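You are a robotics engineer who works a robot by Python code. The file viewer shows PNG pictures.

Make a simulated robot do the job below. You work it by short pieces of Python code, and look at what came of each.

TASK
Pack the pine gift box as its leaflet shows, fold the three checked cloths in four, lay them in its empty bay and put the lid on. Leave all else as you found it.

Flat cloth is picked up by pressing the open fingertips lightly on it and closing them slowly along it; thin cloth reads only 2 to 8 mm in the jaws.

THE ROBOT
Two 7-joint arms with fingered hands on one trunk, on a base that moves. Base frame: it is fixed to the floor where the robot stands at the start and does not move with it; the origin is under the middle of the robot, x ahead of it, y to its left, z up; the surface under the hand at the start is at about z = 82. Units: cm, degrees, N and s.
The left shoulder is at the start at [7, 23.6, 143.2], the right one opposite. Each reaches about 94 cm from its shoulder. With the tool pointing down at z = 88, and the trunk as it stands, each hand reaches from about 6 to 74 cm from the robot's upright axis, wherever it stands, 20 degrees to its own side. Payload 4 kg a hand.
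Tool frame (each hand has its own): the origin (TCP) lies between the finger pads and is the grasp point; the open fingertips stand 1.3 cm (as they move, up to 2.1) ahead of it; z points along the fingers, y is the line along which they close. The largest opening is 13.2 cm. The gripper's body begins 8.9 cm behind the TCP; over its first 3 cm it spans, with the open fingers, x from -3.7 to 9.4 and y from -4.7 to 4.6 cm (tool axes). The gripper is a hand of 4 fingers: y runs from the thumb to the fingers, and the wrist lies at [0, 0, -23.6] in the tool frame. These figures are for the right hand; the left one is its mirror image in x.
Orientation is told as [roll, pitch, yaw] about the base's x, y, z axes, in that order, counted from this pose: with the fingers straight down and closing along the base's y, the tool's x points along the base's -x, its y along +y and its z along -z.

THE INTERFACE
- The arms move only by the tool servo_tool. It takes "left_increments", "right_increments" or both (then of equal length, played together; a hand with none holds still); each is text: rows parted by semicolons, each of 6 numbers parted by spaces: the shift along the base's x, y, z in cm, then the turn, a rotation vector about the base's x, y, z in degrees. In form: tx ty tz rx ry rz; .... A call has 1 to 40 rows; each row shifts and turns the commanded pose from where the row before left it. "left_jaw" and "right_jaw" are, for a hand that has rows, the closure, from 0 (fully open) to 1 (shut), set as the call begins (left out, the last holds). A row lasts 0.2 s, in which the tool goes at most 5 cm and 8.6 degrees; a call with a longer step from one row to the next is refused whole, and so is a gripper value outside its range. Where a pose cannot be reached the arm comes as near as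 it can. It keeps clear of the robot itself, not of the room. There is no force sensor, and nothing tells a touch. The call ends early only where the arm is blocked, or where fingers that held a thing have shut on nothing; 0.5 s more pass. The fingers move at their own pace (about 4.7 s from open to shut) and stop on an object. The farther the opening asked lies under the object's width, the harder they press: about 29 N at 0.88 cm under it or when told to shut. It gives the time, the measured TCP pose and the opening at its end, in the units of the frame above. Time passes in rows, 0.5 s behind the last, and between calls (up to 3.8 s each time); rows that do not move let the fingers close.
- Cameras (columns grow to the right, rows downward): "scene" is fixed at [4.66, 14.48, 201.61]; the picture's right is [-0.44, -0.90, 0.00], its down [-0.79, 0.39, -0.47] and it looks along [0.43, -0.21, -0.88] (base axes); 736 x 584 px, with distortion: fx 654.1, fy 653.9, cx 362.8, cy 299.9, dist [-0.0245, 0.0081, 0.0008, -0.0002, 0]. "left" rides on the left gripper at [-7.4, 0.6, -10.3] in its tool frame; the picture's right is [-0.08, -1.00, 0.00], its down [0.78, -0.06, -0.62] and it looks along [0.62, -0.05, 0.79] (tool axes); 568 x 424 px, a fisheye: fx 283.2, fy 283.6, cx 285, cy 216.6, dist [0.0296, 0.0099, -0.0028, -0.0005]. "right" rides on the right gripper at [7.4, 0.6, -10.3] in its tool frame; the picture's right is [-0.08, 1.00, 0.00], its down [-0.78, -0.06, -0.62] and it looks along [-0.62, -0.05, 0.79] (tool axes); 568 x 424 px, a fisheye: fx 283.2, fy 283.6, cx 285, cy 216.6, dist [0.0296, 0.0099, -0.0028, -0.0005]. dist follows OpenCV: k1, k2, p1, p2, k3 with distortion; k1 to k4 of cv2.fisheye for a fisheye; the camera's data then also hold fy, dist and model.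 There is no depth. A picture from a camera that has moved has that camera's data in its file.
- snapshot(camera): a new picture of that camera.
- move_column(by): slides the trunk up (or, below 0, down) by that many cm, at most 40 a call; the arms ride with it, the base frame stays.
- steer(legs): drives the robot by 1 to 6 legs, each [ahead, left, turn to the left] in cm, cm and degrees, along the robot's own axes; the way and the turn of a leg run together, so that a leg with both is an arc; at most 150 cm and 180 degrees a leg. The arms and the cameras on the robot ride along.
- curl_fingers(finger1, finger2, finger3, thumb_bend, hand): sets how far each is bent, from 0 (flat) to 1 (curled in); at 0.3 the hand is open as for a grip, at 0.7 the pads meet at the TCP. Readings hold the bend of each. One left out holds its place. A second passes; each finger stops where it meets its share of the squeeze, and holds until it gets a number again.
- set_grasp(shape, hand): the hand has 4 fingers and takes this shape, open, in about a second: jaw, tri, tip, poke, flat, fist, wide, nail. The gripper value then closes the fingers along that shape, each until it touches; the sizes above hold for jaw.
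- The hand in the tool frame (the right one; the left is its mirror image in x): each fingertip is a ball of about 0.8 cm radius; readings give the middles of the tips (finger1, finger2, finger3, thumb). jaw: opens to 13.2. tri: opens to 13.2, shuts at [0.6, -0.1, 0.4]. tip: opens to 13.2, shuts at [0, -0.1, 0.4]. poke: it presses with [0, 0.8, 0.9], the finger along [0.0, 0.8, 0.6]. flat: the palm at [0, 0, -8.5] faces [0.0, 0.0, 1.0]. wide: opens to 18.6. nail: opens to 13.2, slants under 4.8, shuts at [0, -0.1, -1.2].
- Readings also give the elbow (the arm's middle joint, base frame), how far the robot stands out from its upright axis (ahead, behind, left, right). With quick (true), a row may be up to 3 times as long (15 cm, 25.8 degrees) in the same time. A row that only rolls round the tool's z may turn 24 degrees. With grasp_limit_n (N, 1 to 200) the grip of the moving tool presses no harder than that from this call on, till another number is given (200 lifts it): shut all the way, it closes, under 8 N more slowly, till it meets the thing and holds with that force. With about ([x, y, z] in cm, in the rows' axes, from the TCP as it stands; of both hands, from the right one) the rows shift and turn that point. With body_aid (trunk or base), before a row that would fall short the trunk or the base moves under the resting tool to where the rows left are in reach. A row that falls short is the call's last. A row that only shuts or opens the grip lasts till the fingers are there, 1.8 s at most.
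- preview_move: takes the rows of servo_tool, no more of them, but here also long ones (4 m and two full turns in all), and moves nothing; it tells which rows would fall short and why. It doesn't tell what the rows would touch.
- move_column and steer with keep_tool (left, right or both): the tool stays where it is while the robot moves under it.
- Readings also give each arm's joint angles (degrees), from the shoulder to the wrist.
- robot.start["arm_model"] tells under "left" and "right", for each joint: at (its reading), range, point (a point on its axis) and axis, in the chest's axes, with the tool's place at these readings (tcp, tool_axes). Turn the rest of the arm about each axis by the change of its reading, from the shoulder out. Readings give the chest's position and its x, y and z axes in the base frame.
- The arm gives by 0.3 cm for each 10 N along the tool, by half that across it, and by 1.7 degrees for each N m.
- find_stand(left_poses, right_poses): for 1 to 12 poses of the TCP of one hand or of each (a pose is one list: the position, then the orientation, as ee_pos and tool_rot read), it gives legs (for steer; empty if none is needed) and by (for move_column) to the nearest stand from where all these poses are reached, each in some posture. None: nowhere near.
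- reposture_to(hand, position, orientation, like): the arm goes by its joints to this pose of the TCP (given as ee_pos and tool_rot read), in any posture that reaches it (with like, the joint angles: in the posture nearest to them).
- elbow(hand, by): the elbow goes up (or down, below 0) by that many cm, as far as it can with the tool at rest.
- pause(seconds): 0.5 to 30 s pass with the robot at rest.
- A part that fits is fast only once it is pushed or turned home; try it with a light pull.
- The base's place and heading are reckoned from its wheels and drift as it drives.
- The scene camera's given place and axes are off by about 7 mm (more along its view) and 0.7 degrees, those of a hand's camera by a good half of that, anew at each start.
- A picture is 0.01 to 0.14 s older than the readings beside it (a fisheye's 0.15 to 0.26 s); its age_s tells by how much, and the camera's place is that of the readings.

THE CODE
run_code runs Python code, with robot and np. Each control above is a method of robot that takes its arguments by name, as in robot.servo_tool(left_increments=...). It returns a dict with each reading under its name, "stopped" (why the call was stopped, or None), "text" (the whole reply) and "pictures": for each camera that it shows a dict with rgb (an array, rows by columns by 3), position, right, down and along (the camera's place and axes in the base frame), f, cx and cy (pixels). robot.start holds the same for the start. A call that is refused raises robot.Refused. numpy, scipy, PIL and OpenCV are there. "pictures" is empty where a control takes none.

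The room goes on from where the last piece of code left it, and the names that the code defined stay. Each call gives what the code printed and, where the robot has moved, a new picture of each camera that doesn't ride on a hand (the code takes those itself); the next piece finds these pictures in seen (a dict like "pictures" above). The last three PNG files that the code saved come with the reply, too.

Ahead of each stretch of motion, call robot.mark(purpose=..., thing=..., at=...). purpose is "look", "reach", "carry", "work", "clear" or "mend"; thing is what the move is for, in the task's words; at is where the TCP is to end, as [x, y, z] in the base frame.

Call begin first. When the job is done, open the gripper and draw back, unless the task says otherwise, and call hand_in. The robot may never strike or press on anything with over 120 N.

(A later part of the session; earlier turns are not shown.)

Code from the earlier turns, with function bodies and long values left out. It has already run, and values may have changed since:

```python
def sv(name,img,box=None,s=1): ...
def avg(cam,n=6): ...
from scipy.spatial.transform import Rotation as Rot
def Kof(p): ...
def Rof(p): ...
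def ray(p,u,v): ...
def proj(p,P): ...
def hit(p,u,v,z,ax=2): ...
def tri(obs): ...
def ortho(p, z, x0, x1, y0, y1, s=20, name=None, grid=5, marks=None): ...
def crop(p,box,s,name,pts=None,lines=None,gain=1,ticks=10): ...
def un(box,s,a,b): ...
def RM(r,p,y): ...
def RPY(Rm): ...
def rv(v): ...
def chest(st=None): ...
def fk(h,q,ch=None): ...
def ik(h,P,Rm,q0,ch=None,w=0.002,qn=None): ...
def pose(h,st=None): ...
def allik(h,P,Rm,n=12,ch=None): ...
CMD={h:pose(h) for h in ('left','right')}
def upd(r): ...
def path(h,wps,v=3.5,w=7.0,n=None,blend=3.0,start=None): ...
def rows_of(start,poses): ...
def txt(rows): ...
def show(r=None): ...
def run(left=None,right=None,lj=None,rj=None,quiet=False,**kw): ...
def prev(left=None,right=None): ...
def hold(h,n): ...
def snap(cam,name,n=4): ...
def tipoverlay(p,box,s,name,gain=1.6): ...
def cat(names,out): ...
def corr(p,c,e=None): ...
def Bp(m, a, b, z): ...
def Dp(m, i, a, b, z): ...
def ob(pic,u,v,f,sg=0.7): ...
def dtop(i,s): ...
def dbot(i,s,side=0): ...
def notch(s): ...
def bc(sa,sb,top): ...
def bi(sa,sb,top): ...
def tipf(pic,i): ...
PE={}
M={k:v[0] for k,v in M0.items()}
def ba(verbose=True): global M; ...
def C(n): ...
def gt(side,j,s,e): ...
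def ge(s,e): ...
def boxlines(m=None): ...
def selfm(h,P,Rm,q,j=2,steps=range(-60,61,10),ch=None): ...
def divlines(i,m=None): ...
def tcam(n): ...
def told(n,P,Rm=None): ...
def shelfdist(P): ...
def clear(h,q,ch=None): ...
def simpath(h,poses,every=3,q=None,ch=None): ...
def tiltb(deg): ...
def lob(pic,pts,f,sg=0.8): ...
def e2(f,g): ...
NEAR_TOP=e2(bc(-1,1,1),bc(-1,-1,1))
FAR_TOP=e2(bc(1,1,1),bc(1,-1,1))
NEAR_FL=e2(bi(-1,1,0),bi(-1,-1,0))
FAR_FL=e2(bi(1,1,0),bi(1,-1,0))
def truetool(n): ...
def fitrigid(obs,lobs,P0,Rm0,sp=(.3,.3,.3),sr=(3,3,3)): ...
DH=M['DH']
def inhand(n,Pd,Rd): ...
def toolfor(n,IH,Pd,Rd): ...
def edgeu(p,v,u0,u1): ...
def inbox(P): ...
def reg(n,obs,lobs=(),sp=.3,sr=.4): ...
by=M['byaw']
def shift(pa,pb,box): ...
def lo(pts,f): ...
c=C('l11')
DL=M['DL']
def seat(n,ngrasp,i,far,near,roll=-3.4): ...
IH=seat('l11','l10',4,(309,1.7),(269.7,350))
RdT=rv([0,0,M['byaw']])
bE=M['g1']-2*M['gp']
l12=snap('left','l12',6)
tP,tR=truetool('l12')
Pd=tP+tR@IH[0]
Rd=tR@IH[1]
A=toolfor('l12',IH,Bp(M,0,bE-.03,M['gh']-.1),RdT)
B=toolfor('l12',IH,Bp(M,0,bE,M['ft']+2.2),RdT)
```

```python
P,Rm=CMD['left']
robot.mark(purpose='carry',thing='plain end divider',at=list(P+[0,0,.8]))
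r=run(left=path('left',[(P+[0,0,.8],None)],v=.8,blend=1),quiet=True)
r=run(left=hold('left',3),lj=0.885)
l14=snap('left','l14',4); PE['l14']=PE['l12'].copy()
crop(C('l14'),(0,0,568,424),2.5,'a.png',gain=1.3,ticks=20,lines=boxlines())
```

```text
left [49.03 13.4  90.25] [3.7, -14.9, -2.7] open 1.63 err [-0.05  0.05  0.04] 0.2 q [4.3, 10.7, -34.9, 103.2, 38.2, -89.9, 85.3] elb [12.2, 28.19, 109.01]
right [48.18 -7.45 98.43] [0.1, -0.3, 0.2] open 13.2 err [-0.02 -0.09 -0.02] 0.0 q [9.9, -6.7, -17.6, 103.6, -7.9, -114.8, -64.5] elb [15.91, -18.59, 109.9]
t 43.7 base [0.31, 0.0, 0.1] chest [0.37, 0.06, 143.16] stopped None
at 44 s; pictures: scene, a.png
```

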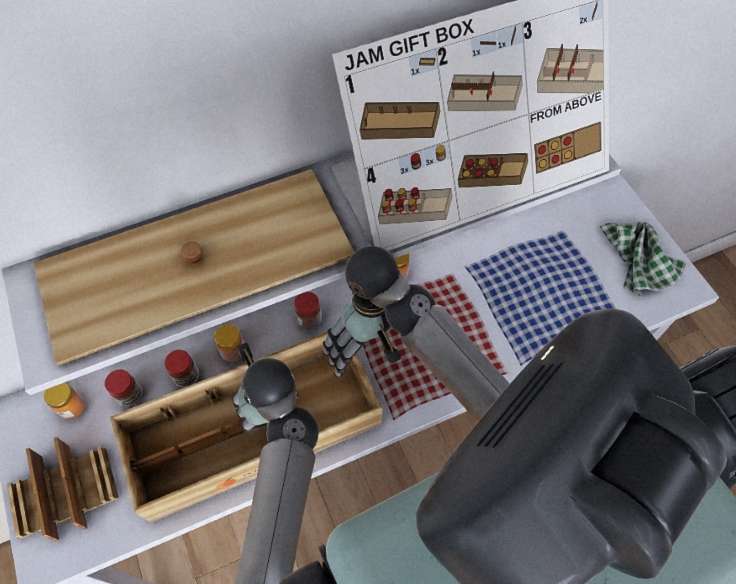

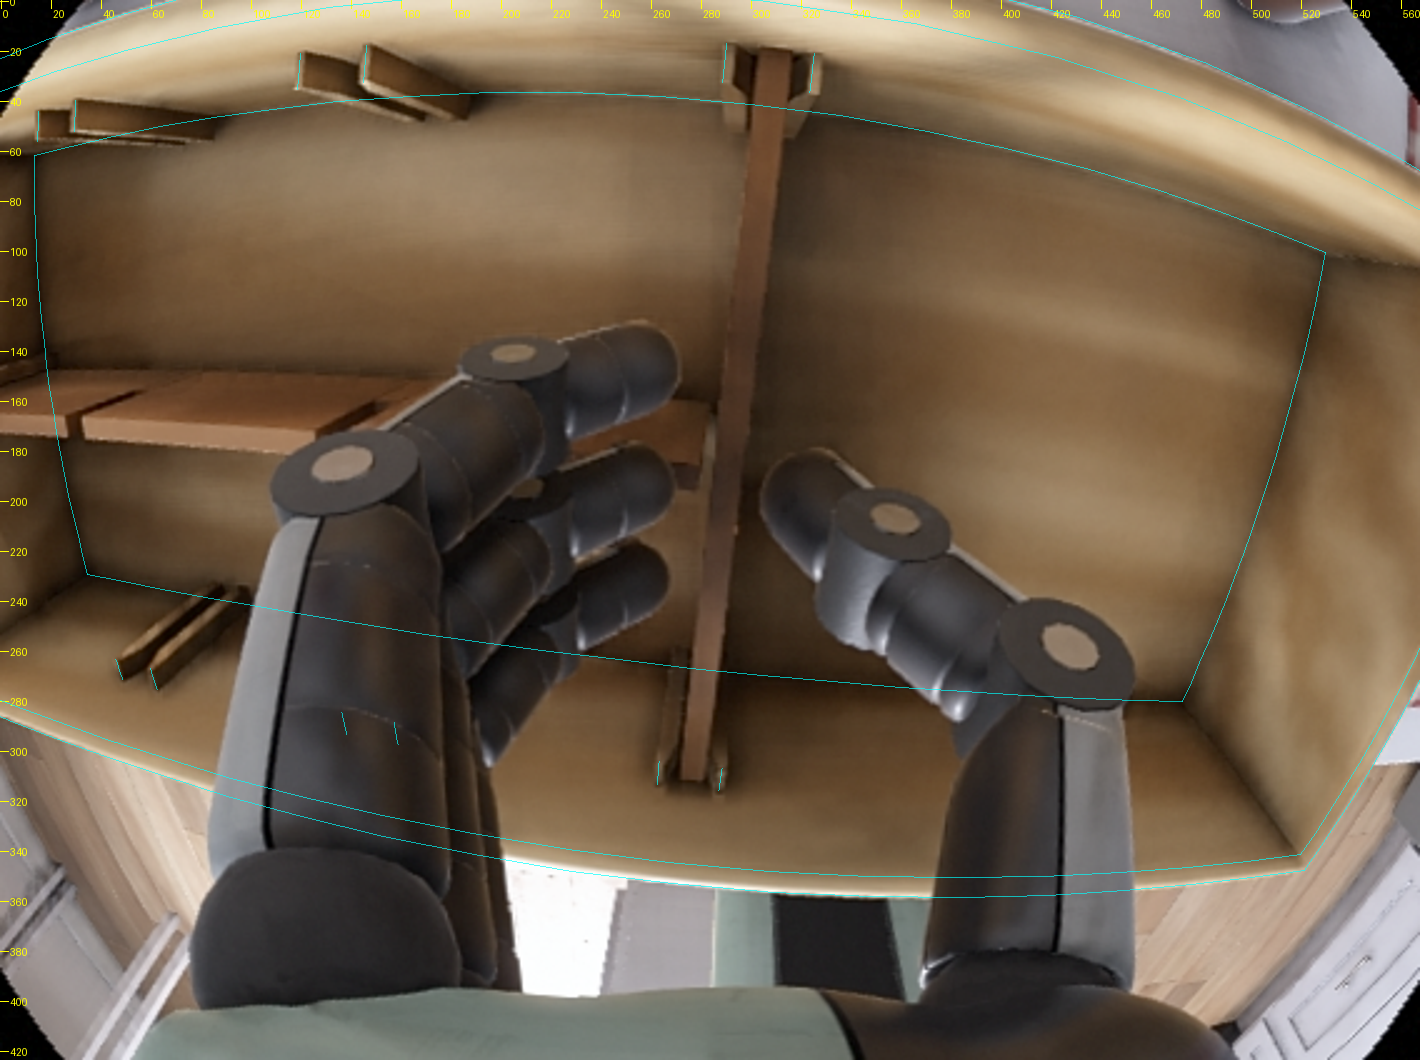

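```python
c=C('l14'); zt=M['zt']+M['ft']+DH
print([inbox(hit(c,*uv,zt)) for uv in ((309,21),(277,311.3),(30.5,169.5),(126,176),(279,190))])
P,Rm=CMD['left']
G3=Dp(M,3,4.2,0,DH-1.0)+[-.1,.1,-.1]; Rg=RM(0.3,-18,-2.7); print(G3)
pl=path('left',[(P+[0,0,4.5],None,2.5),([53,40,95.5],Rg),(G3+[0,0,6.5],Rg),(G3+[0,0,3.8],Rg,2)],v=4,w=7.5); simpath('left',pl,every=0)
robot.mark(purpose='reach',thing='first notched cross divider',at=list(G3))
r=run(left=pl,lj=0.86)
l15=snap('left','l15',6); PE['l15']=PE['l9'].copy()
crop(C('l15'),(0,0,568,424),2.5,'a.png',gain=1.2,ticks=20,lines=sum([divlines(i) for i in (2,3)],[])+boxlines())
```

```text
[array([ 8.12, -3.76,  6.21]), array([-7.95, -3.82,  6.21]), array([-0.04, 13.38,  6.21]), array([-0.05,  5.25,  6.21]), array([-0.05, -3.22,  6.21])]
[57.7  49.68 87.25]
worst (np.float64(3.8), 'j6', 11)
left [57.63 49.74 90.95] [0.1, -17.9, -2.6] open 1.87 err [-0.07  0.06 -0.1 ] 0.2 q [24.2, 1.3, 38.6, 77.9, 21.4, -83.6, 27.7] elb [23.5, 26.32, 112.61]
right [48.16 -7.4  98.43] [0.0, -0.3, 0.2] open 13.2 err [-0.04 -0.04 -0.02] 0.1 q [9.8, -6.6, -17.6, 103.7, -7.9, -114.9, -64.5] elb [15.81, -18.59, 109.8]
t 47.3 base [0.31, 0.0, 0.1] chest [0.41, 0.14, 143.2] stopped None
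at 47 s; pictures: scene, a.png
```

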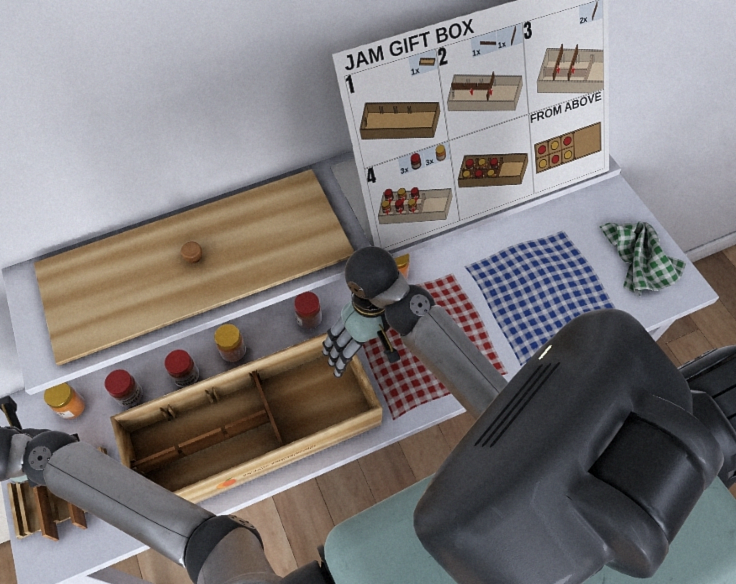

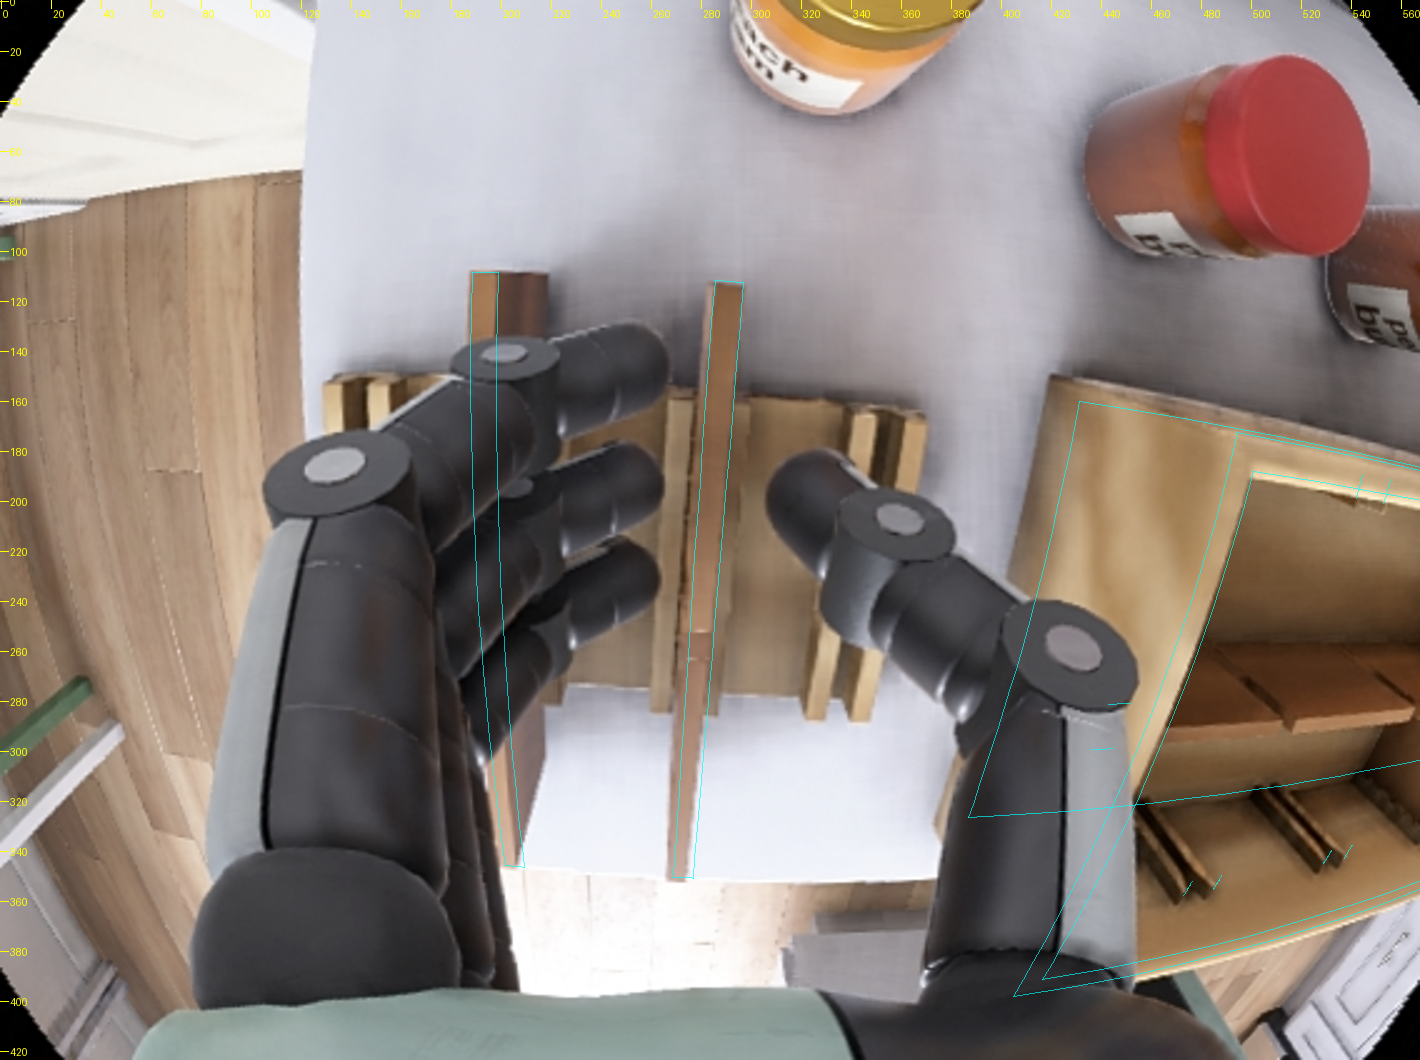

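```python
reg('l15',[(290.3,112.3,dtop(3,1)),(270.3,352,dtop(3,-1)),(192.8,108,dtop(2,1)),(204,346.5,dtop(2,-1)),(419.5,149.8,bc(1,1,0)),(470.5,360,gt(-1,0,1,0)),(482,358,gt(-1,0,-1,0)),(526.5,348,gt(-1,1,1,0))])
G3,Rg=told('l15',Dp(M,3,4.15,0,DH-1.0),RM(0,-18,M['ryaw'])); print(G3,RPY(Rg))
r=run(left=path('left',[(G3,Rg)],v=1.5,blend=2),quiet=True)
r=run(left=hold('left',3),lj=1.0,grasp_limit_n=25)
l16=snap('left','l16',4); PE['l16']=PE['l15'].copy()
crop(C('l16'),(0,0,568,424),2.5,'a.png',gain=1.2,ticks=20,lines=sum([divlines(i) for i in (2,3)],[]))
b1=M['g1']-M['gp']
Hv=Bp(M,4.1,b1+.1,0); Hv[2]=96.0; Rp=rv(rv([0,0,by])@[3.5,0,0])@RM(0,-18,by+.4)
pl=path('left',[(G3+[0,0,3],None,1.5),(G3+[-.5,0,9.6],None),([55,36,97.2],None),(Hv+[0,3,1],Rp),(Hv,Rp,1.5)],v=3.5,w=7)
q=simpath('left',pl); prev(left=pl)
```

```text
l15 [ 0.14 -0.12  0.06 -0.31  0.07 -0.08] res [ 0.4  0.4 -0.1 -0.5  0.2  0.2 -1.3 -0.2  0.  -0.1  0.3  0.2  0.5 -0.1  0.2 -0.1]
[57.62 49.7  87.29] [  0.33 -18.05  -3.29]
left [57.58 49.73 87.32] [0.5, -18.0, -3.1] open 0.22 err [-0.04  0.03  0.03] 0.3 q [24.9, 0.2, 42.2, 72.7, 19.0, -77.4, 26.5] elb [23.7, 25.8, 112.71]
right [48.19 -7.38 98.46] [0.0, -0.3, 0.2] open 13.2 err [-0.01 -0.02  0.01] 0.1 q [9.9, -6.6, -17.6, 103.7, -7.9, -114.9, -64.5] elb [15.81, -18.59, 109.8]
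t 50.8 base [0.31, 0.0, 0.1] chest [0.43, 0.16, 143.19] stopped None
0 [57.62 49.7  87.51] [ 25.   1.  42.  72.  19. -77.  26.] e0.0 (np.float64(6.7), 'j5') elb [ 24.  26. 113.]
3 [57.47 49.7  91.87] [ 24.   2.  38.  79.  21. -85.  28.] e0.0 (np.float64(5.4), 'j6') elb [ 24.  26. 113.]
6 [56.42 45.19 96.97] [ 19.   2.  28.  92.  25. -94.  34.] e0.0 (np.float64(2.2), 'fl') elb [ 21.  26. 111.]
9 [54.96 35.29 97.15] [  9.   1.  12. 103.  30. -95.  45.] e0.0 (np.float64(2.2), 'fl') elb [ 16.  25. 109.]
12 [53.9  25.89 96.9 ] [  5.   7. -10. 108.  35. -95.  63.] e0.0 (np.float64(2.7), 'fl') elb [ 13.  27. 109.]
15 [53.71 21.79 96.07] [  6.   9. -18. 107.  36. -94.  70.] e0.0 (np.float64(2.9), 'fl') elb [ 14.  28. 109.]
16 [53.71 21.58 96.  ] [  6.   9. -19. 107.  36. -94.  70.] e0.0 (np.float64(2.9), 'fl') elb [ 14.  28. 109.]
worst (np.float64(1.7), 'fl', 7)
every row is in reach
left fingertips at the last pose, as now bent (base frame): [[56.1, 22.3, 96.3], [53.9, 22.5, 95.6], [51.7, 22.7, 94.9], [53.7, 20.7, 95.7]]
at 51 s; pictures: scene, a.png
```

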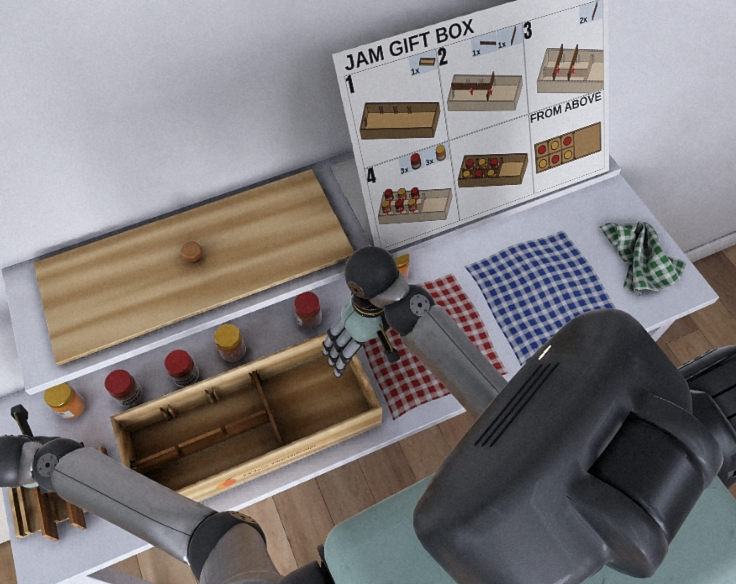

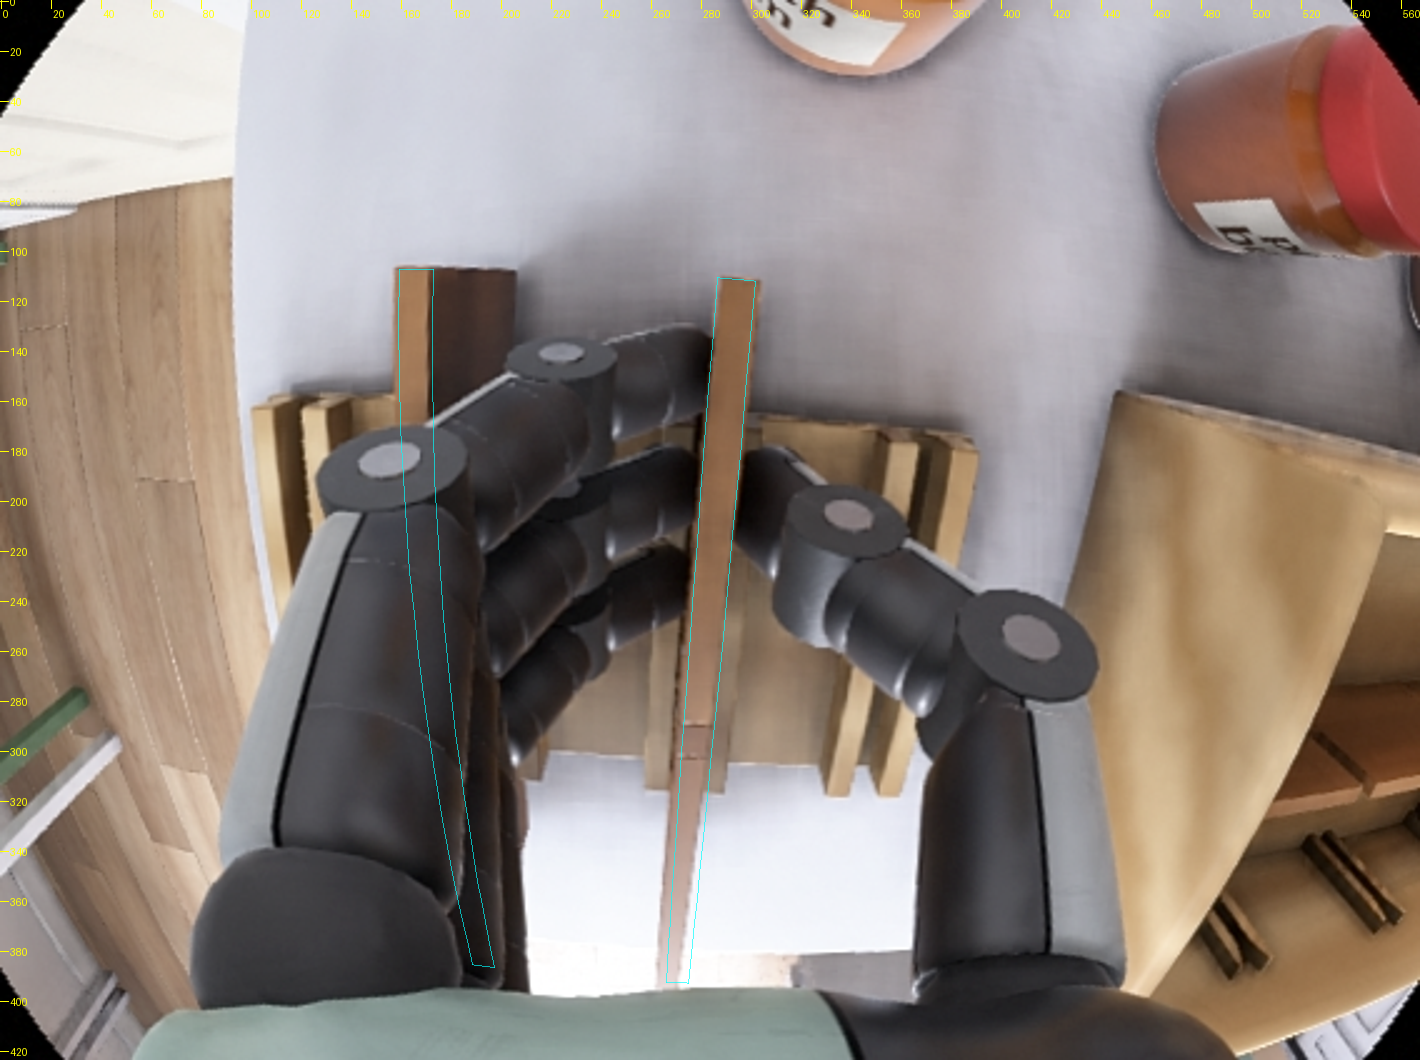

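```python
pl=path('left',[(G3+[0,0,2.8],None,1.5),(G3+[-3.5,-.5,9.3],None),([53,36,97.0],None),(Hv+[-.3,3,.8],Rp),(Hv,Rp,1.5)],v=3.5,w=7); simpath('left',pl,every=0)
robot.mark(purpose='carry',thing='first notched cross divider',at=[53.7,21.5,87.3])
r=run(left=pl)
l17=snap('left','l17',6); PE['l17']=PE['l12'].copy()
crop(C('l17'),(0,0,568,424),2.5,'a.png',gain=1.3,ticks=20,lines=boxlines())
crop(l17,(120,80,460,180),4.2,'b.png',gain=1.3)
crop(l17,(190,200,400,400),6,'c.png',gain=1.4)
```

```text
worst (np.float64(2.9), 'fl', 14)
left [53.63 21.58 95.97] [3.5, -17.7, -3.9] open 0.22 err [-0.08  0.   -0.03] 0.3 q [5.8, 9.3, -18.9, 107.2, 36.3, -94.2, 70.6] elb [13.41, 28.22, 109.2]
right [48.17 -7.43 98.42] [0.0, -0.3, 0.2] open 13.2 err [-0.03 -0.07 -0.03] 0.1 q [9.9, -6.7, -17.6, 103.6, -7.9, -114.9, -64.5] elb [15.88, -18.61, 109.9]
t 55.3 base [0.31, 0.0, 0.1] chest [0.36, 0.06, 143.19] stopped None
at 55 s; pictures: scene, a.png, b.png, c.png
```

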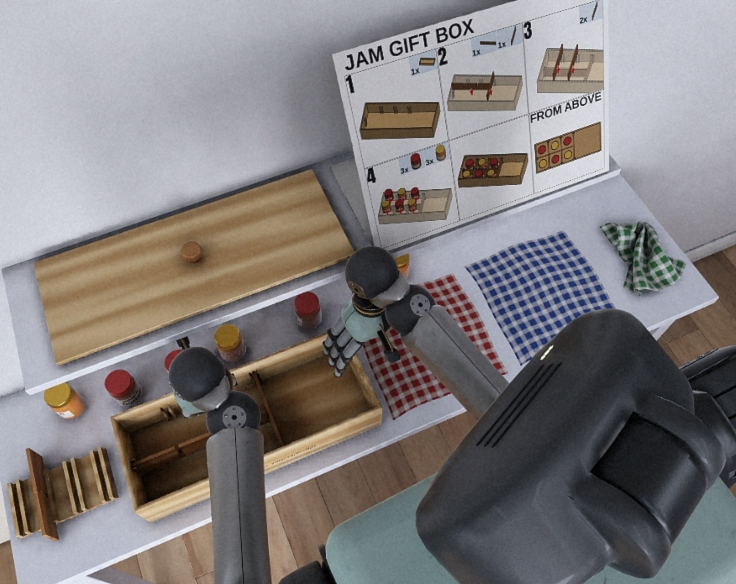

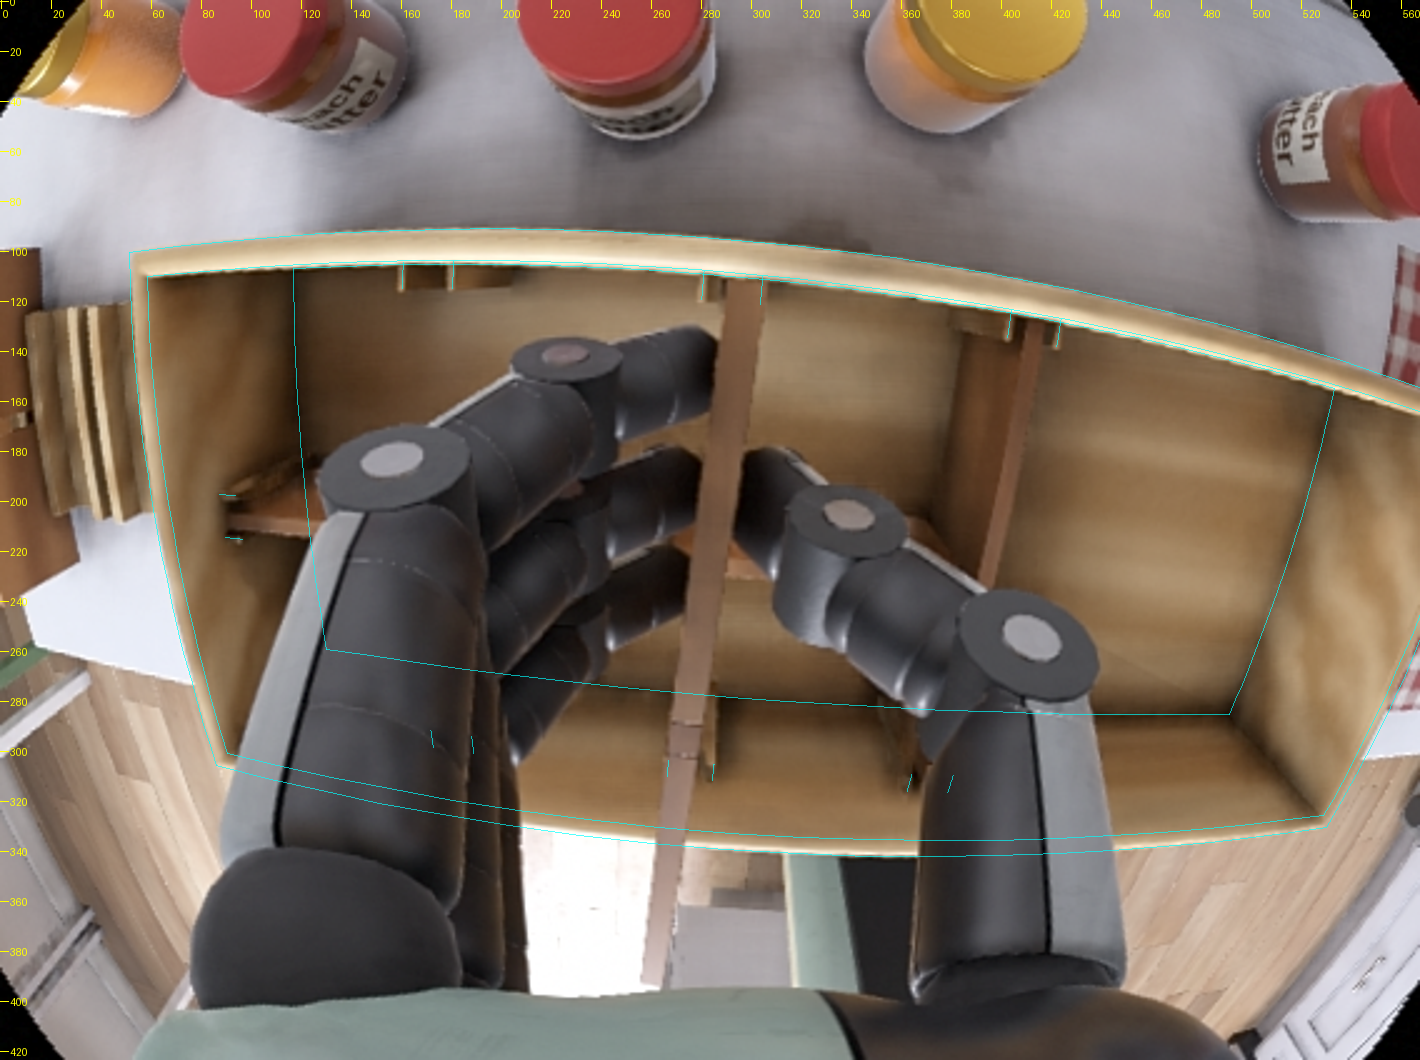

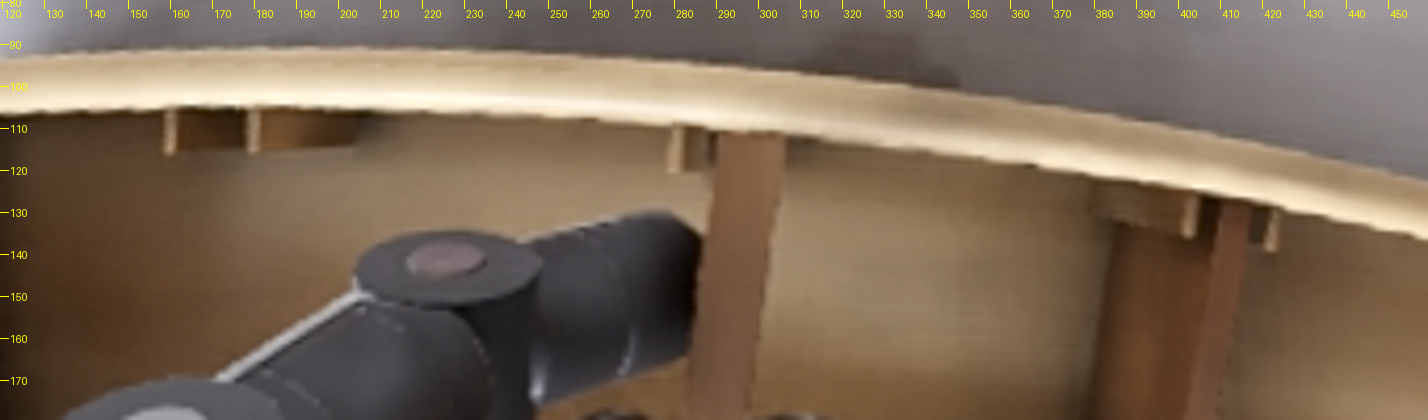

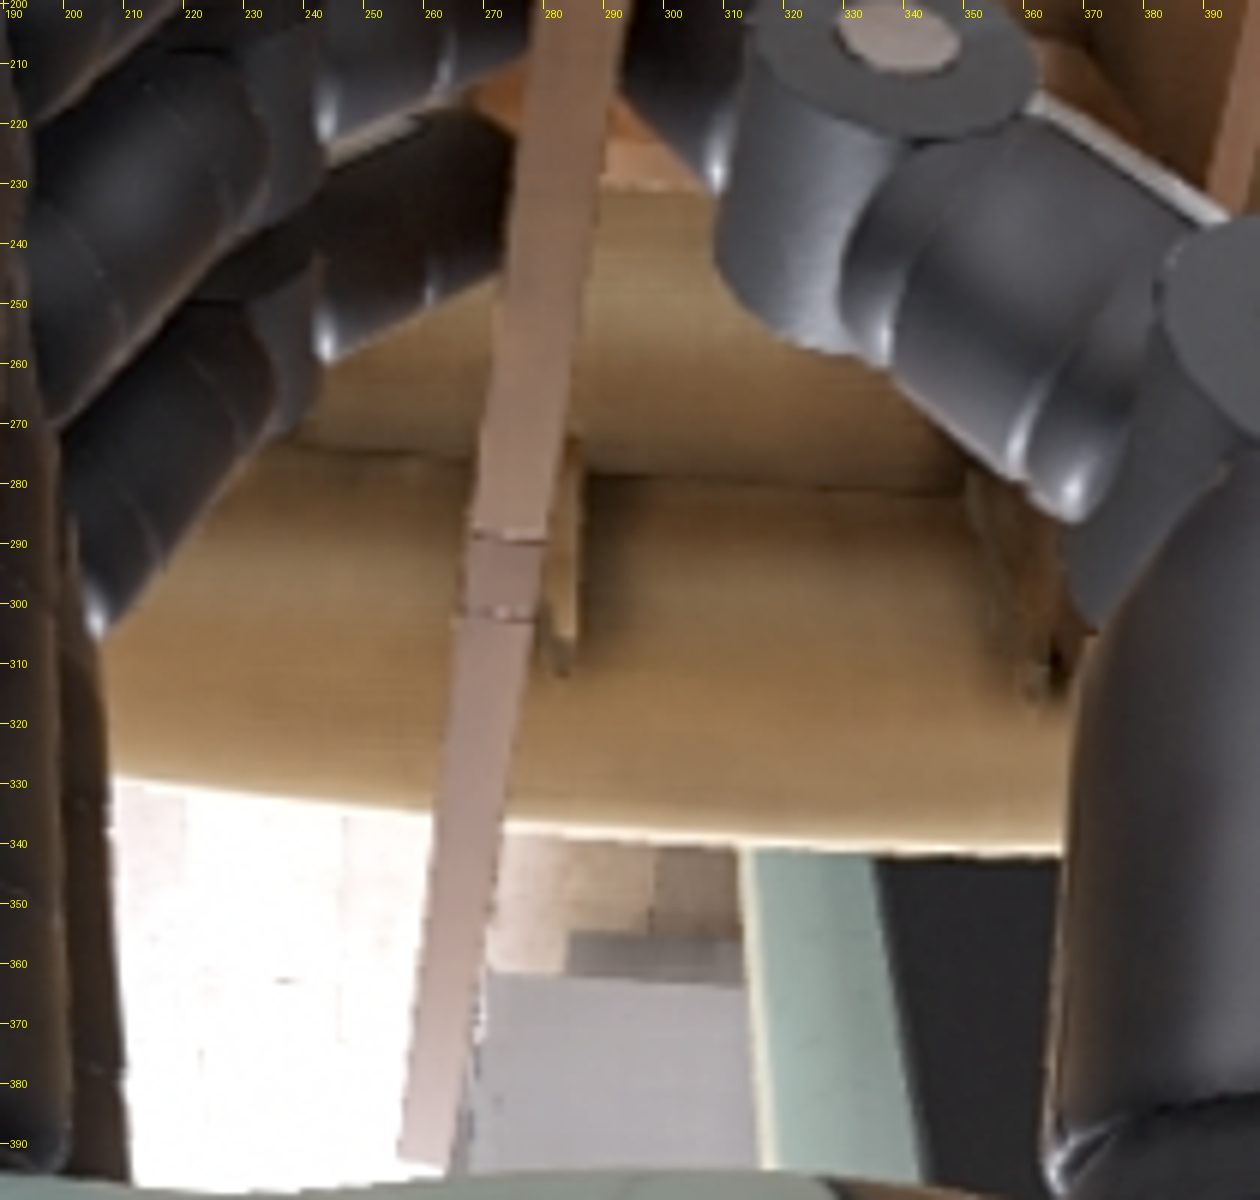

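```python
reg('l17',[(159.7,116,gt(1,0,1,1)),(179.7,115.7,gt(1,0,-1,1)),(279.5,120,gt(1,1,1,1)),(402.2,135.8,gt(1,2,1,1)),(422,139,gt(1,2,-1,1)),(283,312,gt(-1,1,-1,0)),(362,316.5,gt(-1,2,1,0)),(52,100.5,bc(1,1,1)),(86.5,306,bc(-1,1,1)),(529,330,bc(-1,-1,1))],
  lo([(130,92.3),(210,90.7),(300,96.7),(440,122)],FAR_TOP)+lo([(215,329.7),(290,339),(360,342.3)],NEAR_TOP)+lo([(245,275),(295,279),(345,282)],NEAR_FL))
def seat2(n,ngrasp,i,pts,roll=-3.4):
    IH0=inhand(ngrasp,Dp(M,i,0,0,0),rv([0,0,M['ryaw']])); tP,tR=truetool(n); c=C(n)
    Rd=tR@IH0[1]; top=tP+tR@IH0[0]+Rd@[0,0,DH]; Rd=Rd@rv([roll,0,0])
    Pd,Rd=fitrigid([(c,u,v,[a,0,DH],.7) for u,v,a in pts],[],top-Rd@[0,0,DH],Rd,sp=(.3,.5,.15),sr=(.2,.5,4))
    print('in box',inbox(Pd),Rot.from_matrix(rv([0,0,-M['byaw']])@Rd).as_euler('xyz',degrees=True)); return inhand(n,Pd,Rd)
IH=seat2('l17','l16',3,[(297.7,110.6,DL/2),(274,289,.4),(272.8,301.7,-.4),(260.3,393,-DL/2)])
print('long',inbox(hit(C('l17'),297,227.3,zt)),inbox(hit(C('l17'),110,210,zt)))
A=toolfor('l17',IH,Bp(M,-.03,b1,9.1),RdT); B=toolfor('l17',IH,Bp(M,-.03,b1,M['gh']+.6),RdT); print(CMD['left'][0],A[0],B[0],RPY(B[1]))
```

```text
l17 [ 0.08 -0.14  0.01 -0.27  0.16  0.13] res [ 0.8 -0.6  0.8 -0.2  0.3  0.1 -0.4 -0.4 -0.5 -0.1  0.7 -0.1 -0.6 -0.3 -0.7  0.1 -0.5 -0.6  0.   1.1 -1.  -1.1 -0.2  2.7 -1.6 -0.3  0.   0.8  0.2 -0.2]
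fit [ 0.08  0.23  0.25 -0.   -0.38 -2.65] sd [0.05 0.03 0.05 0.2  0.38 0.17] 
res [ 0.02  0.54  0.34 -1.31 -0.51  0.09  0.19  0.56]
in box [0.04 4.93 9.52] [-0.51 -0.03 -2.27]
long [-0.14  3.76  6.21] [-0.19 19.35  6.21]
[53.71 21.58 96.  ] [53.57 21.64 95.55] [53.57 21.64 93.29] [  4.03 -17.7   -1.79]
at 55 s; pictures: none, as the robot has not moved
```

```python
A=toolfor('l17',IH,Bp(M,-.05,b1,9.1),RdT); B=toolfor('l17',IH,Bp(M,-.05,b1,M['gh']+.6),RdT)
r=run(left=path('left',[A,B],v=1.0,w=2,blend=2))
l18=snap('left','l18',6); PE['l18']=PE['l17'].copy()
crop(C('l18'),(0,0,568,424),2.5,'a.png',gain=1.3,ticks=20,lines=boxlines())
crop(l18,(120,80,460,180),4.2,'b.png',gain=1.3)
crop(l18,(190,200,400,400),6,'c.png',gain=1.4)
```

```text
left [53.54 21.63 93.31] [3.6, -17.8, -1.8] open 0.15 err [-0.01 -0.01  0.02] 0.4 q [4.4, 7.6, -18.3, 104.0, 36.9, -89.7, 71.0] elb [12.6, 27.21, 109.0]
right [48.18 -7.43 98.42] [0.0, -0.3, 0.2] open 13.2 err [-0.02 -0.07 -0.03] 0.1 q [9.9, -6.7, -17.6, 103.6, -7.9, -114.8, -64.5] elb [15.88, -18.61, 109.9]
t 57.0 base [0.31, 0.0, 0.1] chest [0.36, 0.06, 143.19] stopped None
at 57 s; pictures: scene, a.png, b.png, c.png
```

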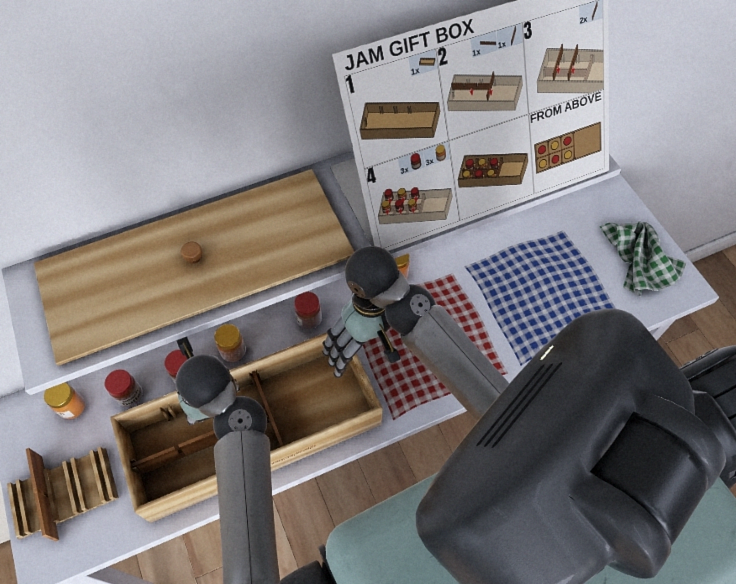

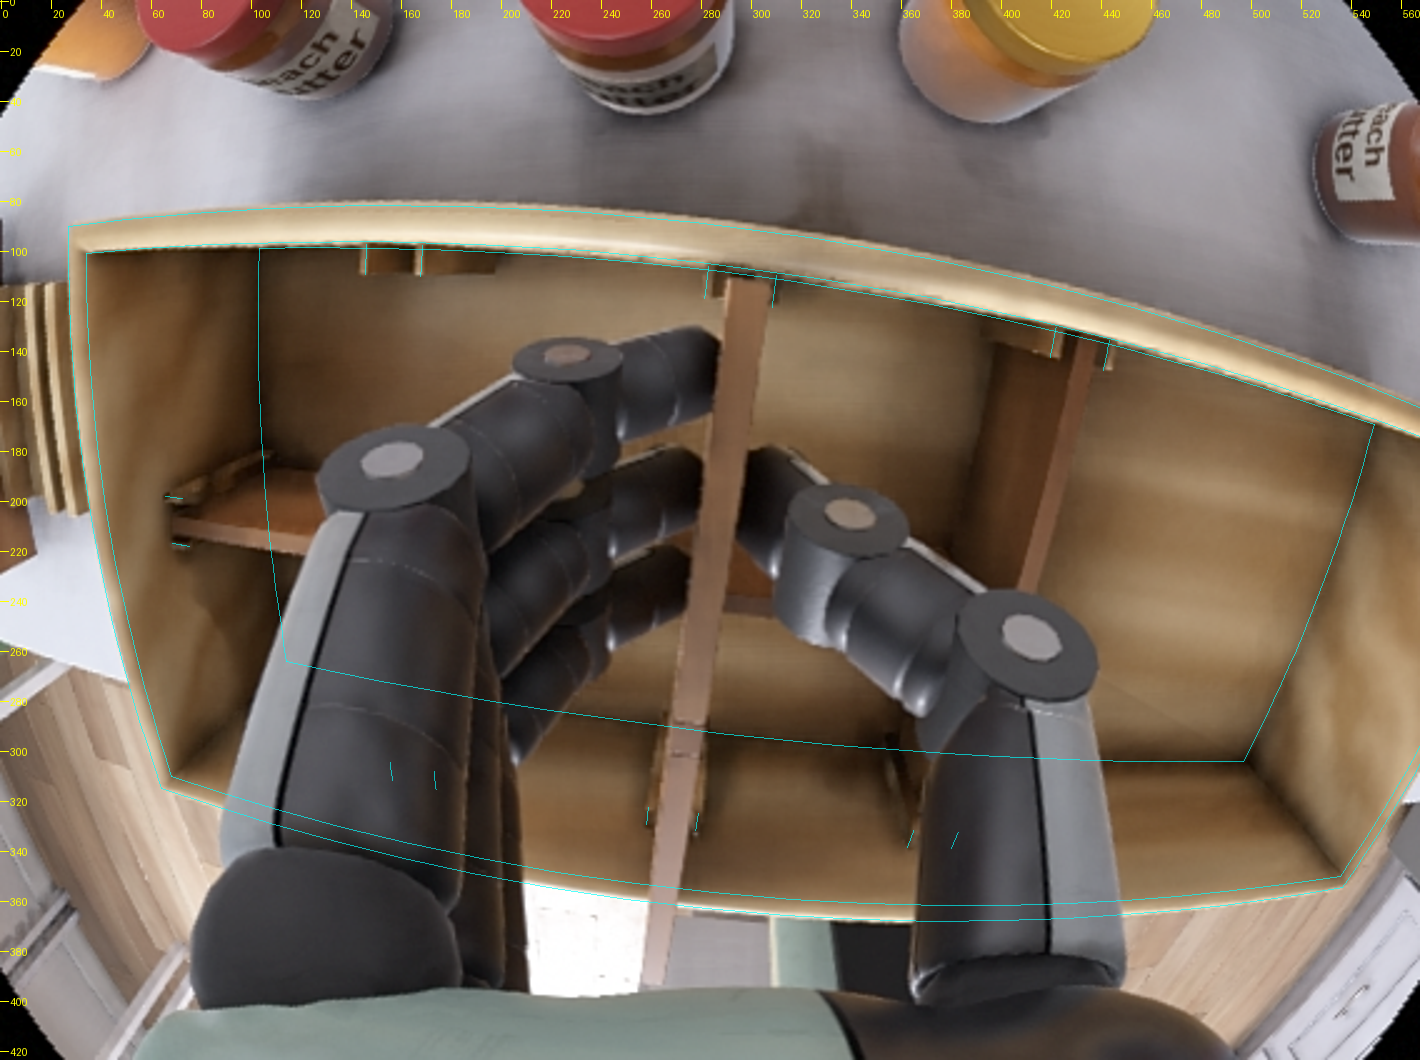

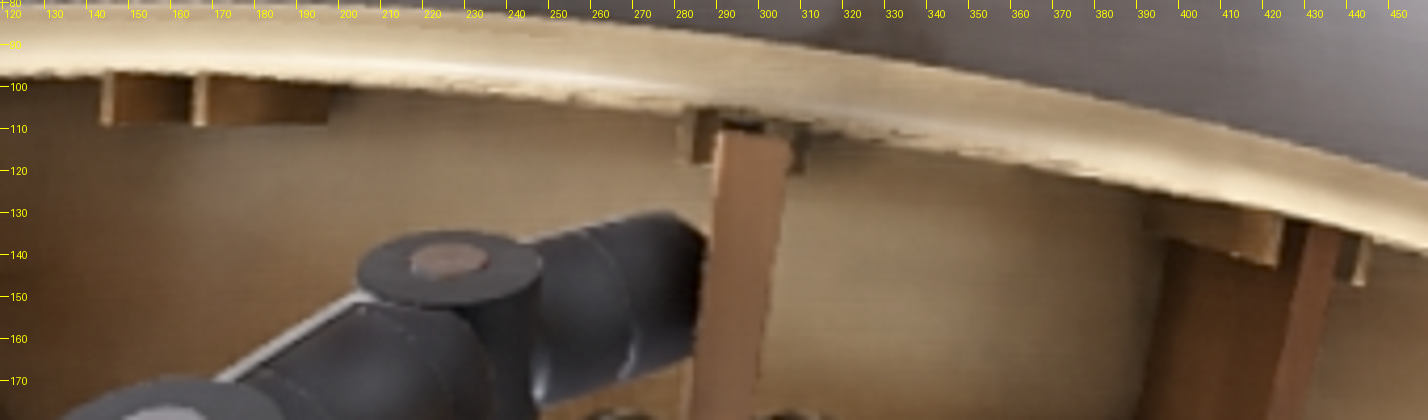

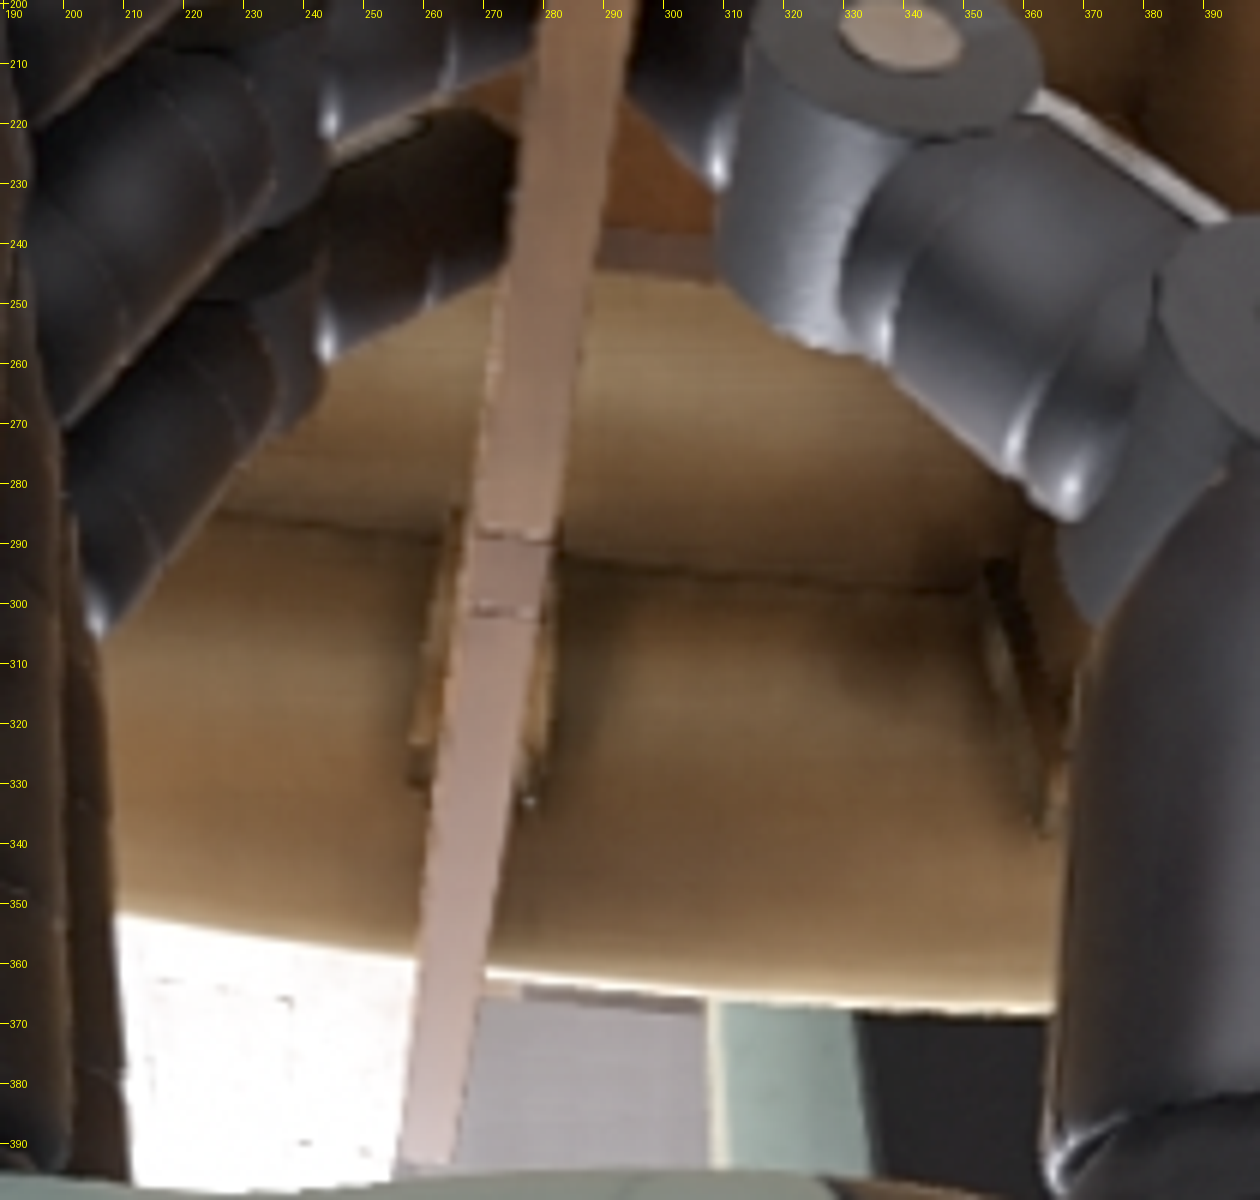

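```python
reg('l18',[(144.7,109.3,gt(1,0,1,1)),(166.8,109.5,gt(1,0,-1,1)),(282.3,118,gt(1,1,1,1)),(309,120.7,gt(1,1,-1,1)),(421.3,142.3,gt(1,2,1,1)),(442.8,147.3,gt(1,2,-1,1)),(258.5,331,gt(-1,1,1,0)),(277.7,333.5,gt(-1,1,-1,0)),(363.5,339,gt(-1,2,1,0)),(27.5,89.5,bc(1,1,1)),(64,315,bc(-1,1,1)),(538,354,bc(-1,-1,1))],
  lo([(240,82.8),(300,89.3),(380,103.5)],FAR_TOP)+lo([(215,353),(290,364),(360,368.8)],NEAR_TOP)+lo([(235,286),(295,294),(345,298.3)],NEAR_FL))
IH=seat2('l18','l16',3,[(298.3,111.2,DL/2),(275,289,.4),(273.5,301.5,-.4),(260.3,393,-DL/2)])
lg=inbox(hit(C('l18'),298,242,zt)); print('long',lg,inbox(hit(C('l18'),110,216,zt)))
aa=lg[0]*.7
A=toolfor('l18',IH,Bp(M,aa,b1+.02,M['gh']-.3),RdT); B=toolfor('l18',IH,Bp(M,aa,b1+.02,2.6),RdT); print(CMD['left'][0],A[0],B[0],RPY(B[1]))
r=run(left=path('left',[A,B],v=0.8,w=2,blend=2))
l19=snap('left','l19',4); PE['l19']=PE['l18'].copy()
crop(C('l19'),(0,0,568,424),2.5,'a.png',gain=1.4,ticks=20,lines=boxlines())
```

```text
l18 [ 0.01 -0.12 -0.1  -0.11  0.11  0.04] res [ 0.6 -0.7  0.8 -0.3 -0.4 -0.   0.   0.8 -0.3 -0.6 -0.4 -0.6  0.1 -1.1  0.7 -1.2  0.1 -0.1 -1.  -0.1 -0.1  0.   0.3  1.2 -0.8 -0.5  0.2 -1.4 -0.5  0.2 -0.2
  0.1 -0.4]
fit [ 0.02  0.21  0.23 -0.   -0.26 -2.66] sd [0.05 0.03 0.05 0.2  0.37 0.18] 
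res [ 0.32  0.49 -0.22 -1.4  -0.68  0.25  0.7   0.42]
in box [-0.17  4.84  6.71] [-0.25 -0.03 -0.24]
long [-0.14  3.69  6.21] [-0.15 17.35  6.21]
[53.55 21.64 93.29] [53.61 21.67 92.54] [53.61 21.67 89.2 ] [  3.86 -17.78  -1.64]
left [53.53 21.7  89.22] [3.6, -17.7, -1.8] open 0.13 err [-0.08  0.03  0.02] 0.4 q [2.3, 2.3, -13.5, 98.4, 34.4, -82.0, 67.8] elb [11.5, 24.2, 108.6]
right [48.17 -7.44 98.42] [0.1, -0.3, 0.2] open 13.2 err [-0.03 -0.08 -0.03] 0.0 q [9.9, -6.7, -17.6, 103.6, -7.9, -114.8, -64.5] elb [15.88, -18.61, 109.9]
t 59.0 base [0.31, 0.0, 0.1] chest [0.35, 0.04, 143.19] stopped None
at 59 s; pictures: scene, a.png
```

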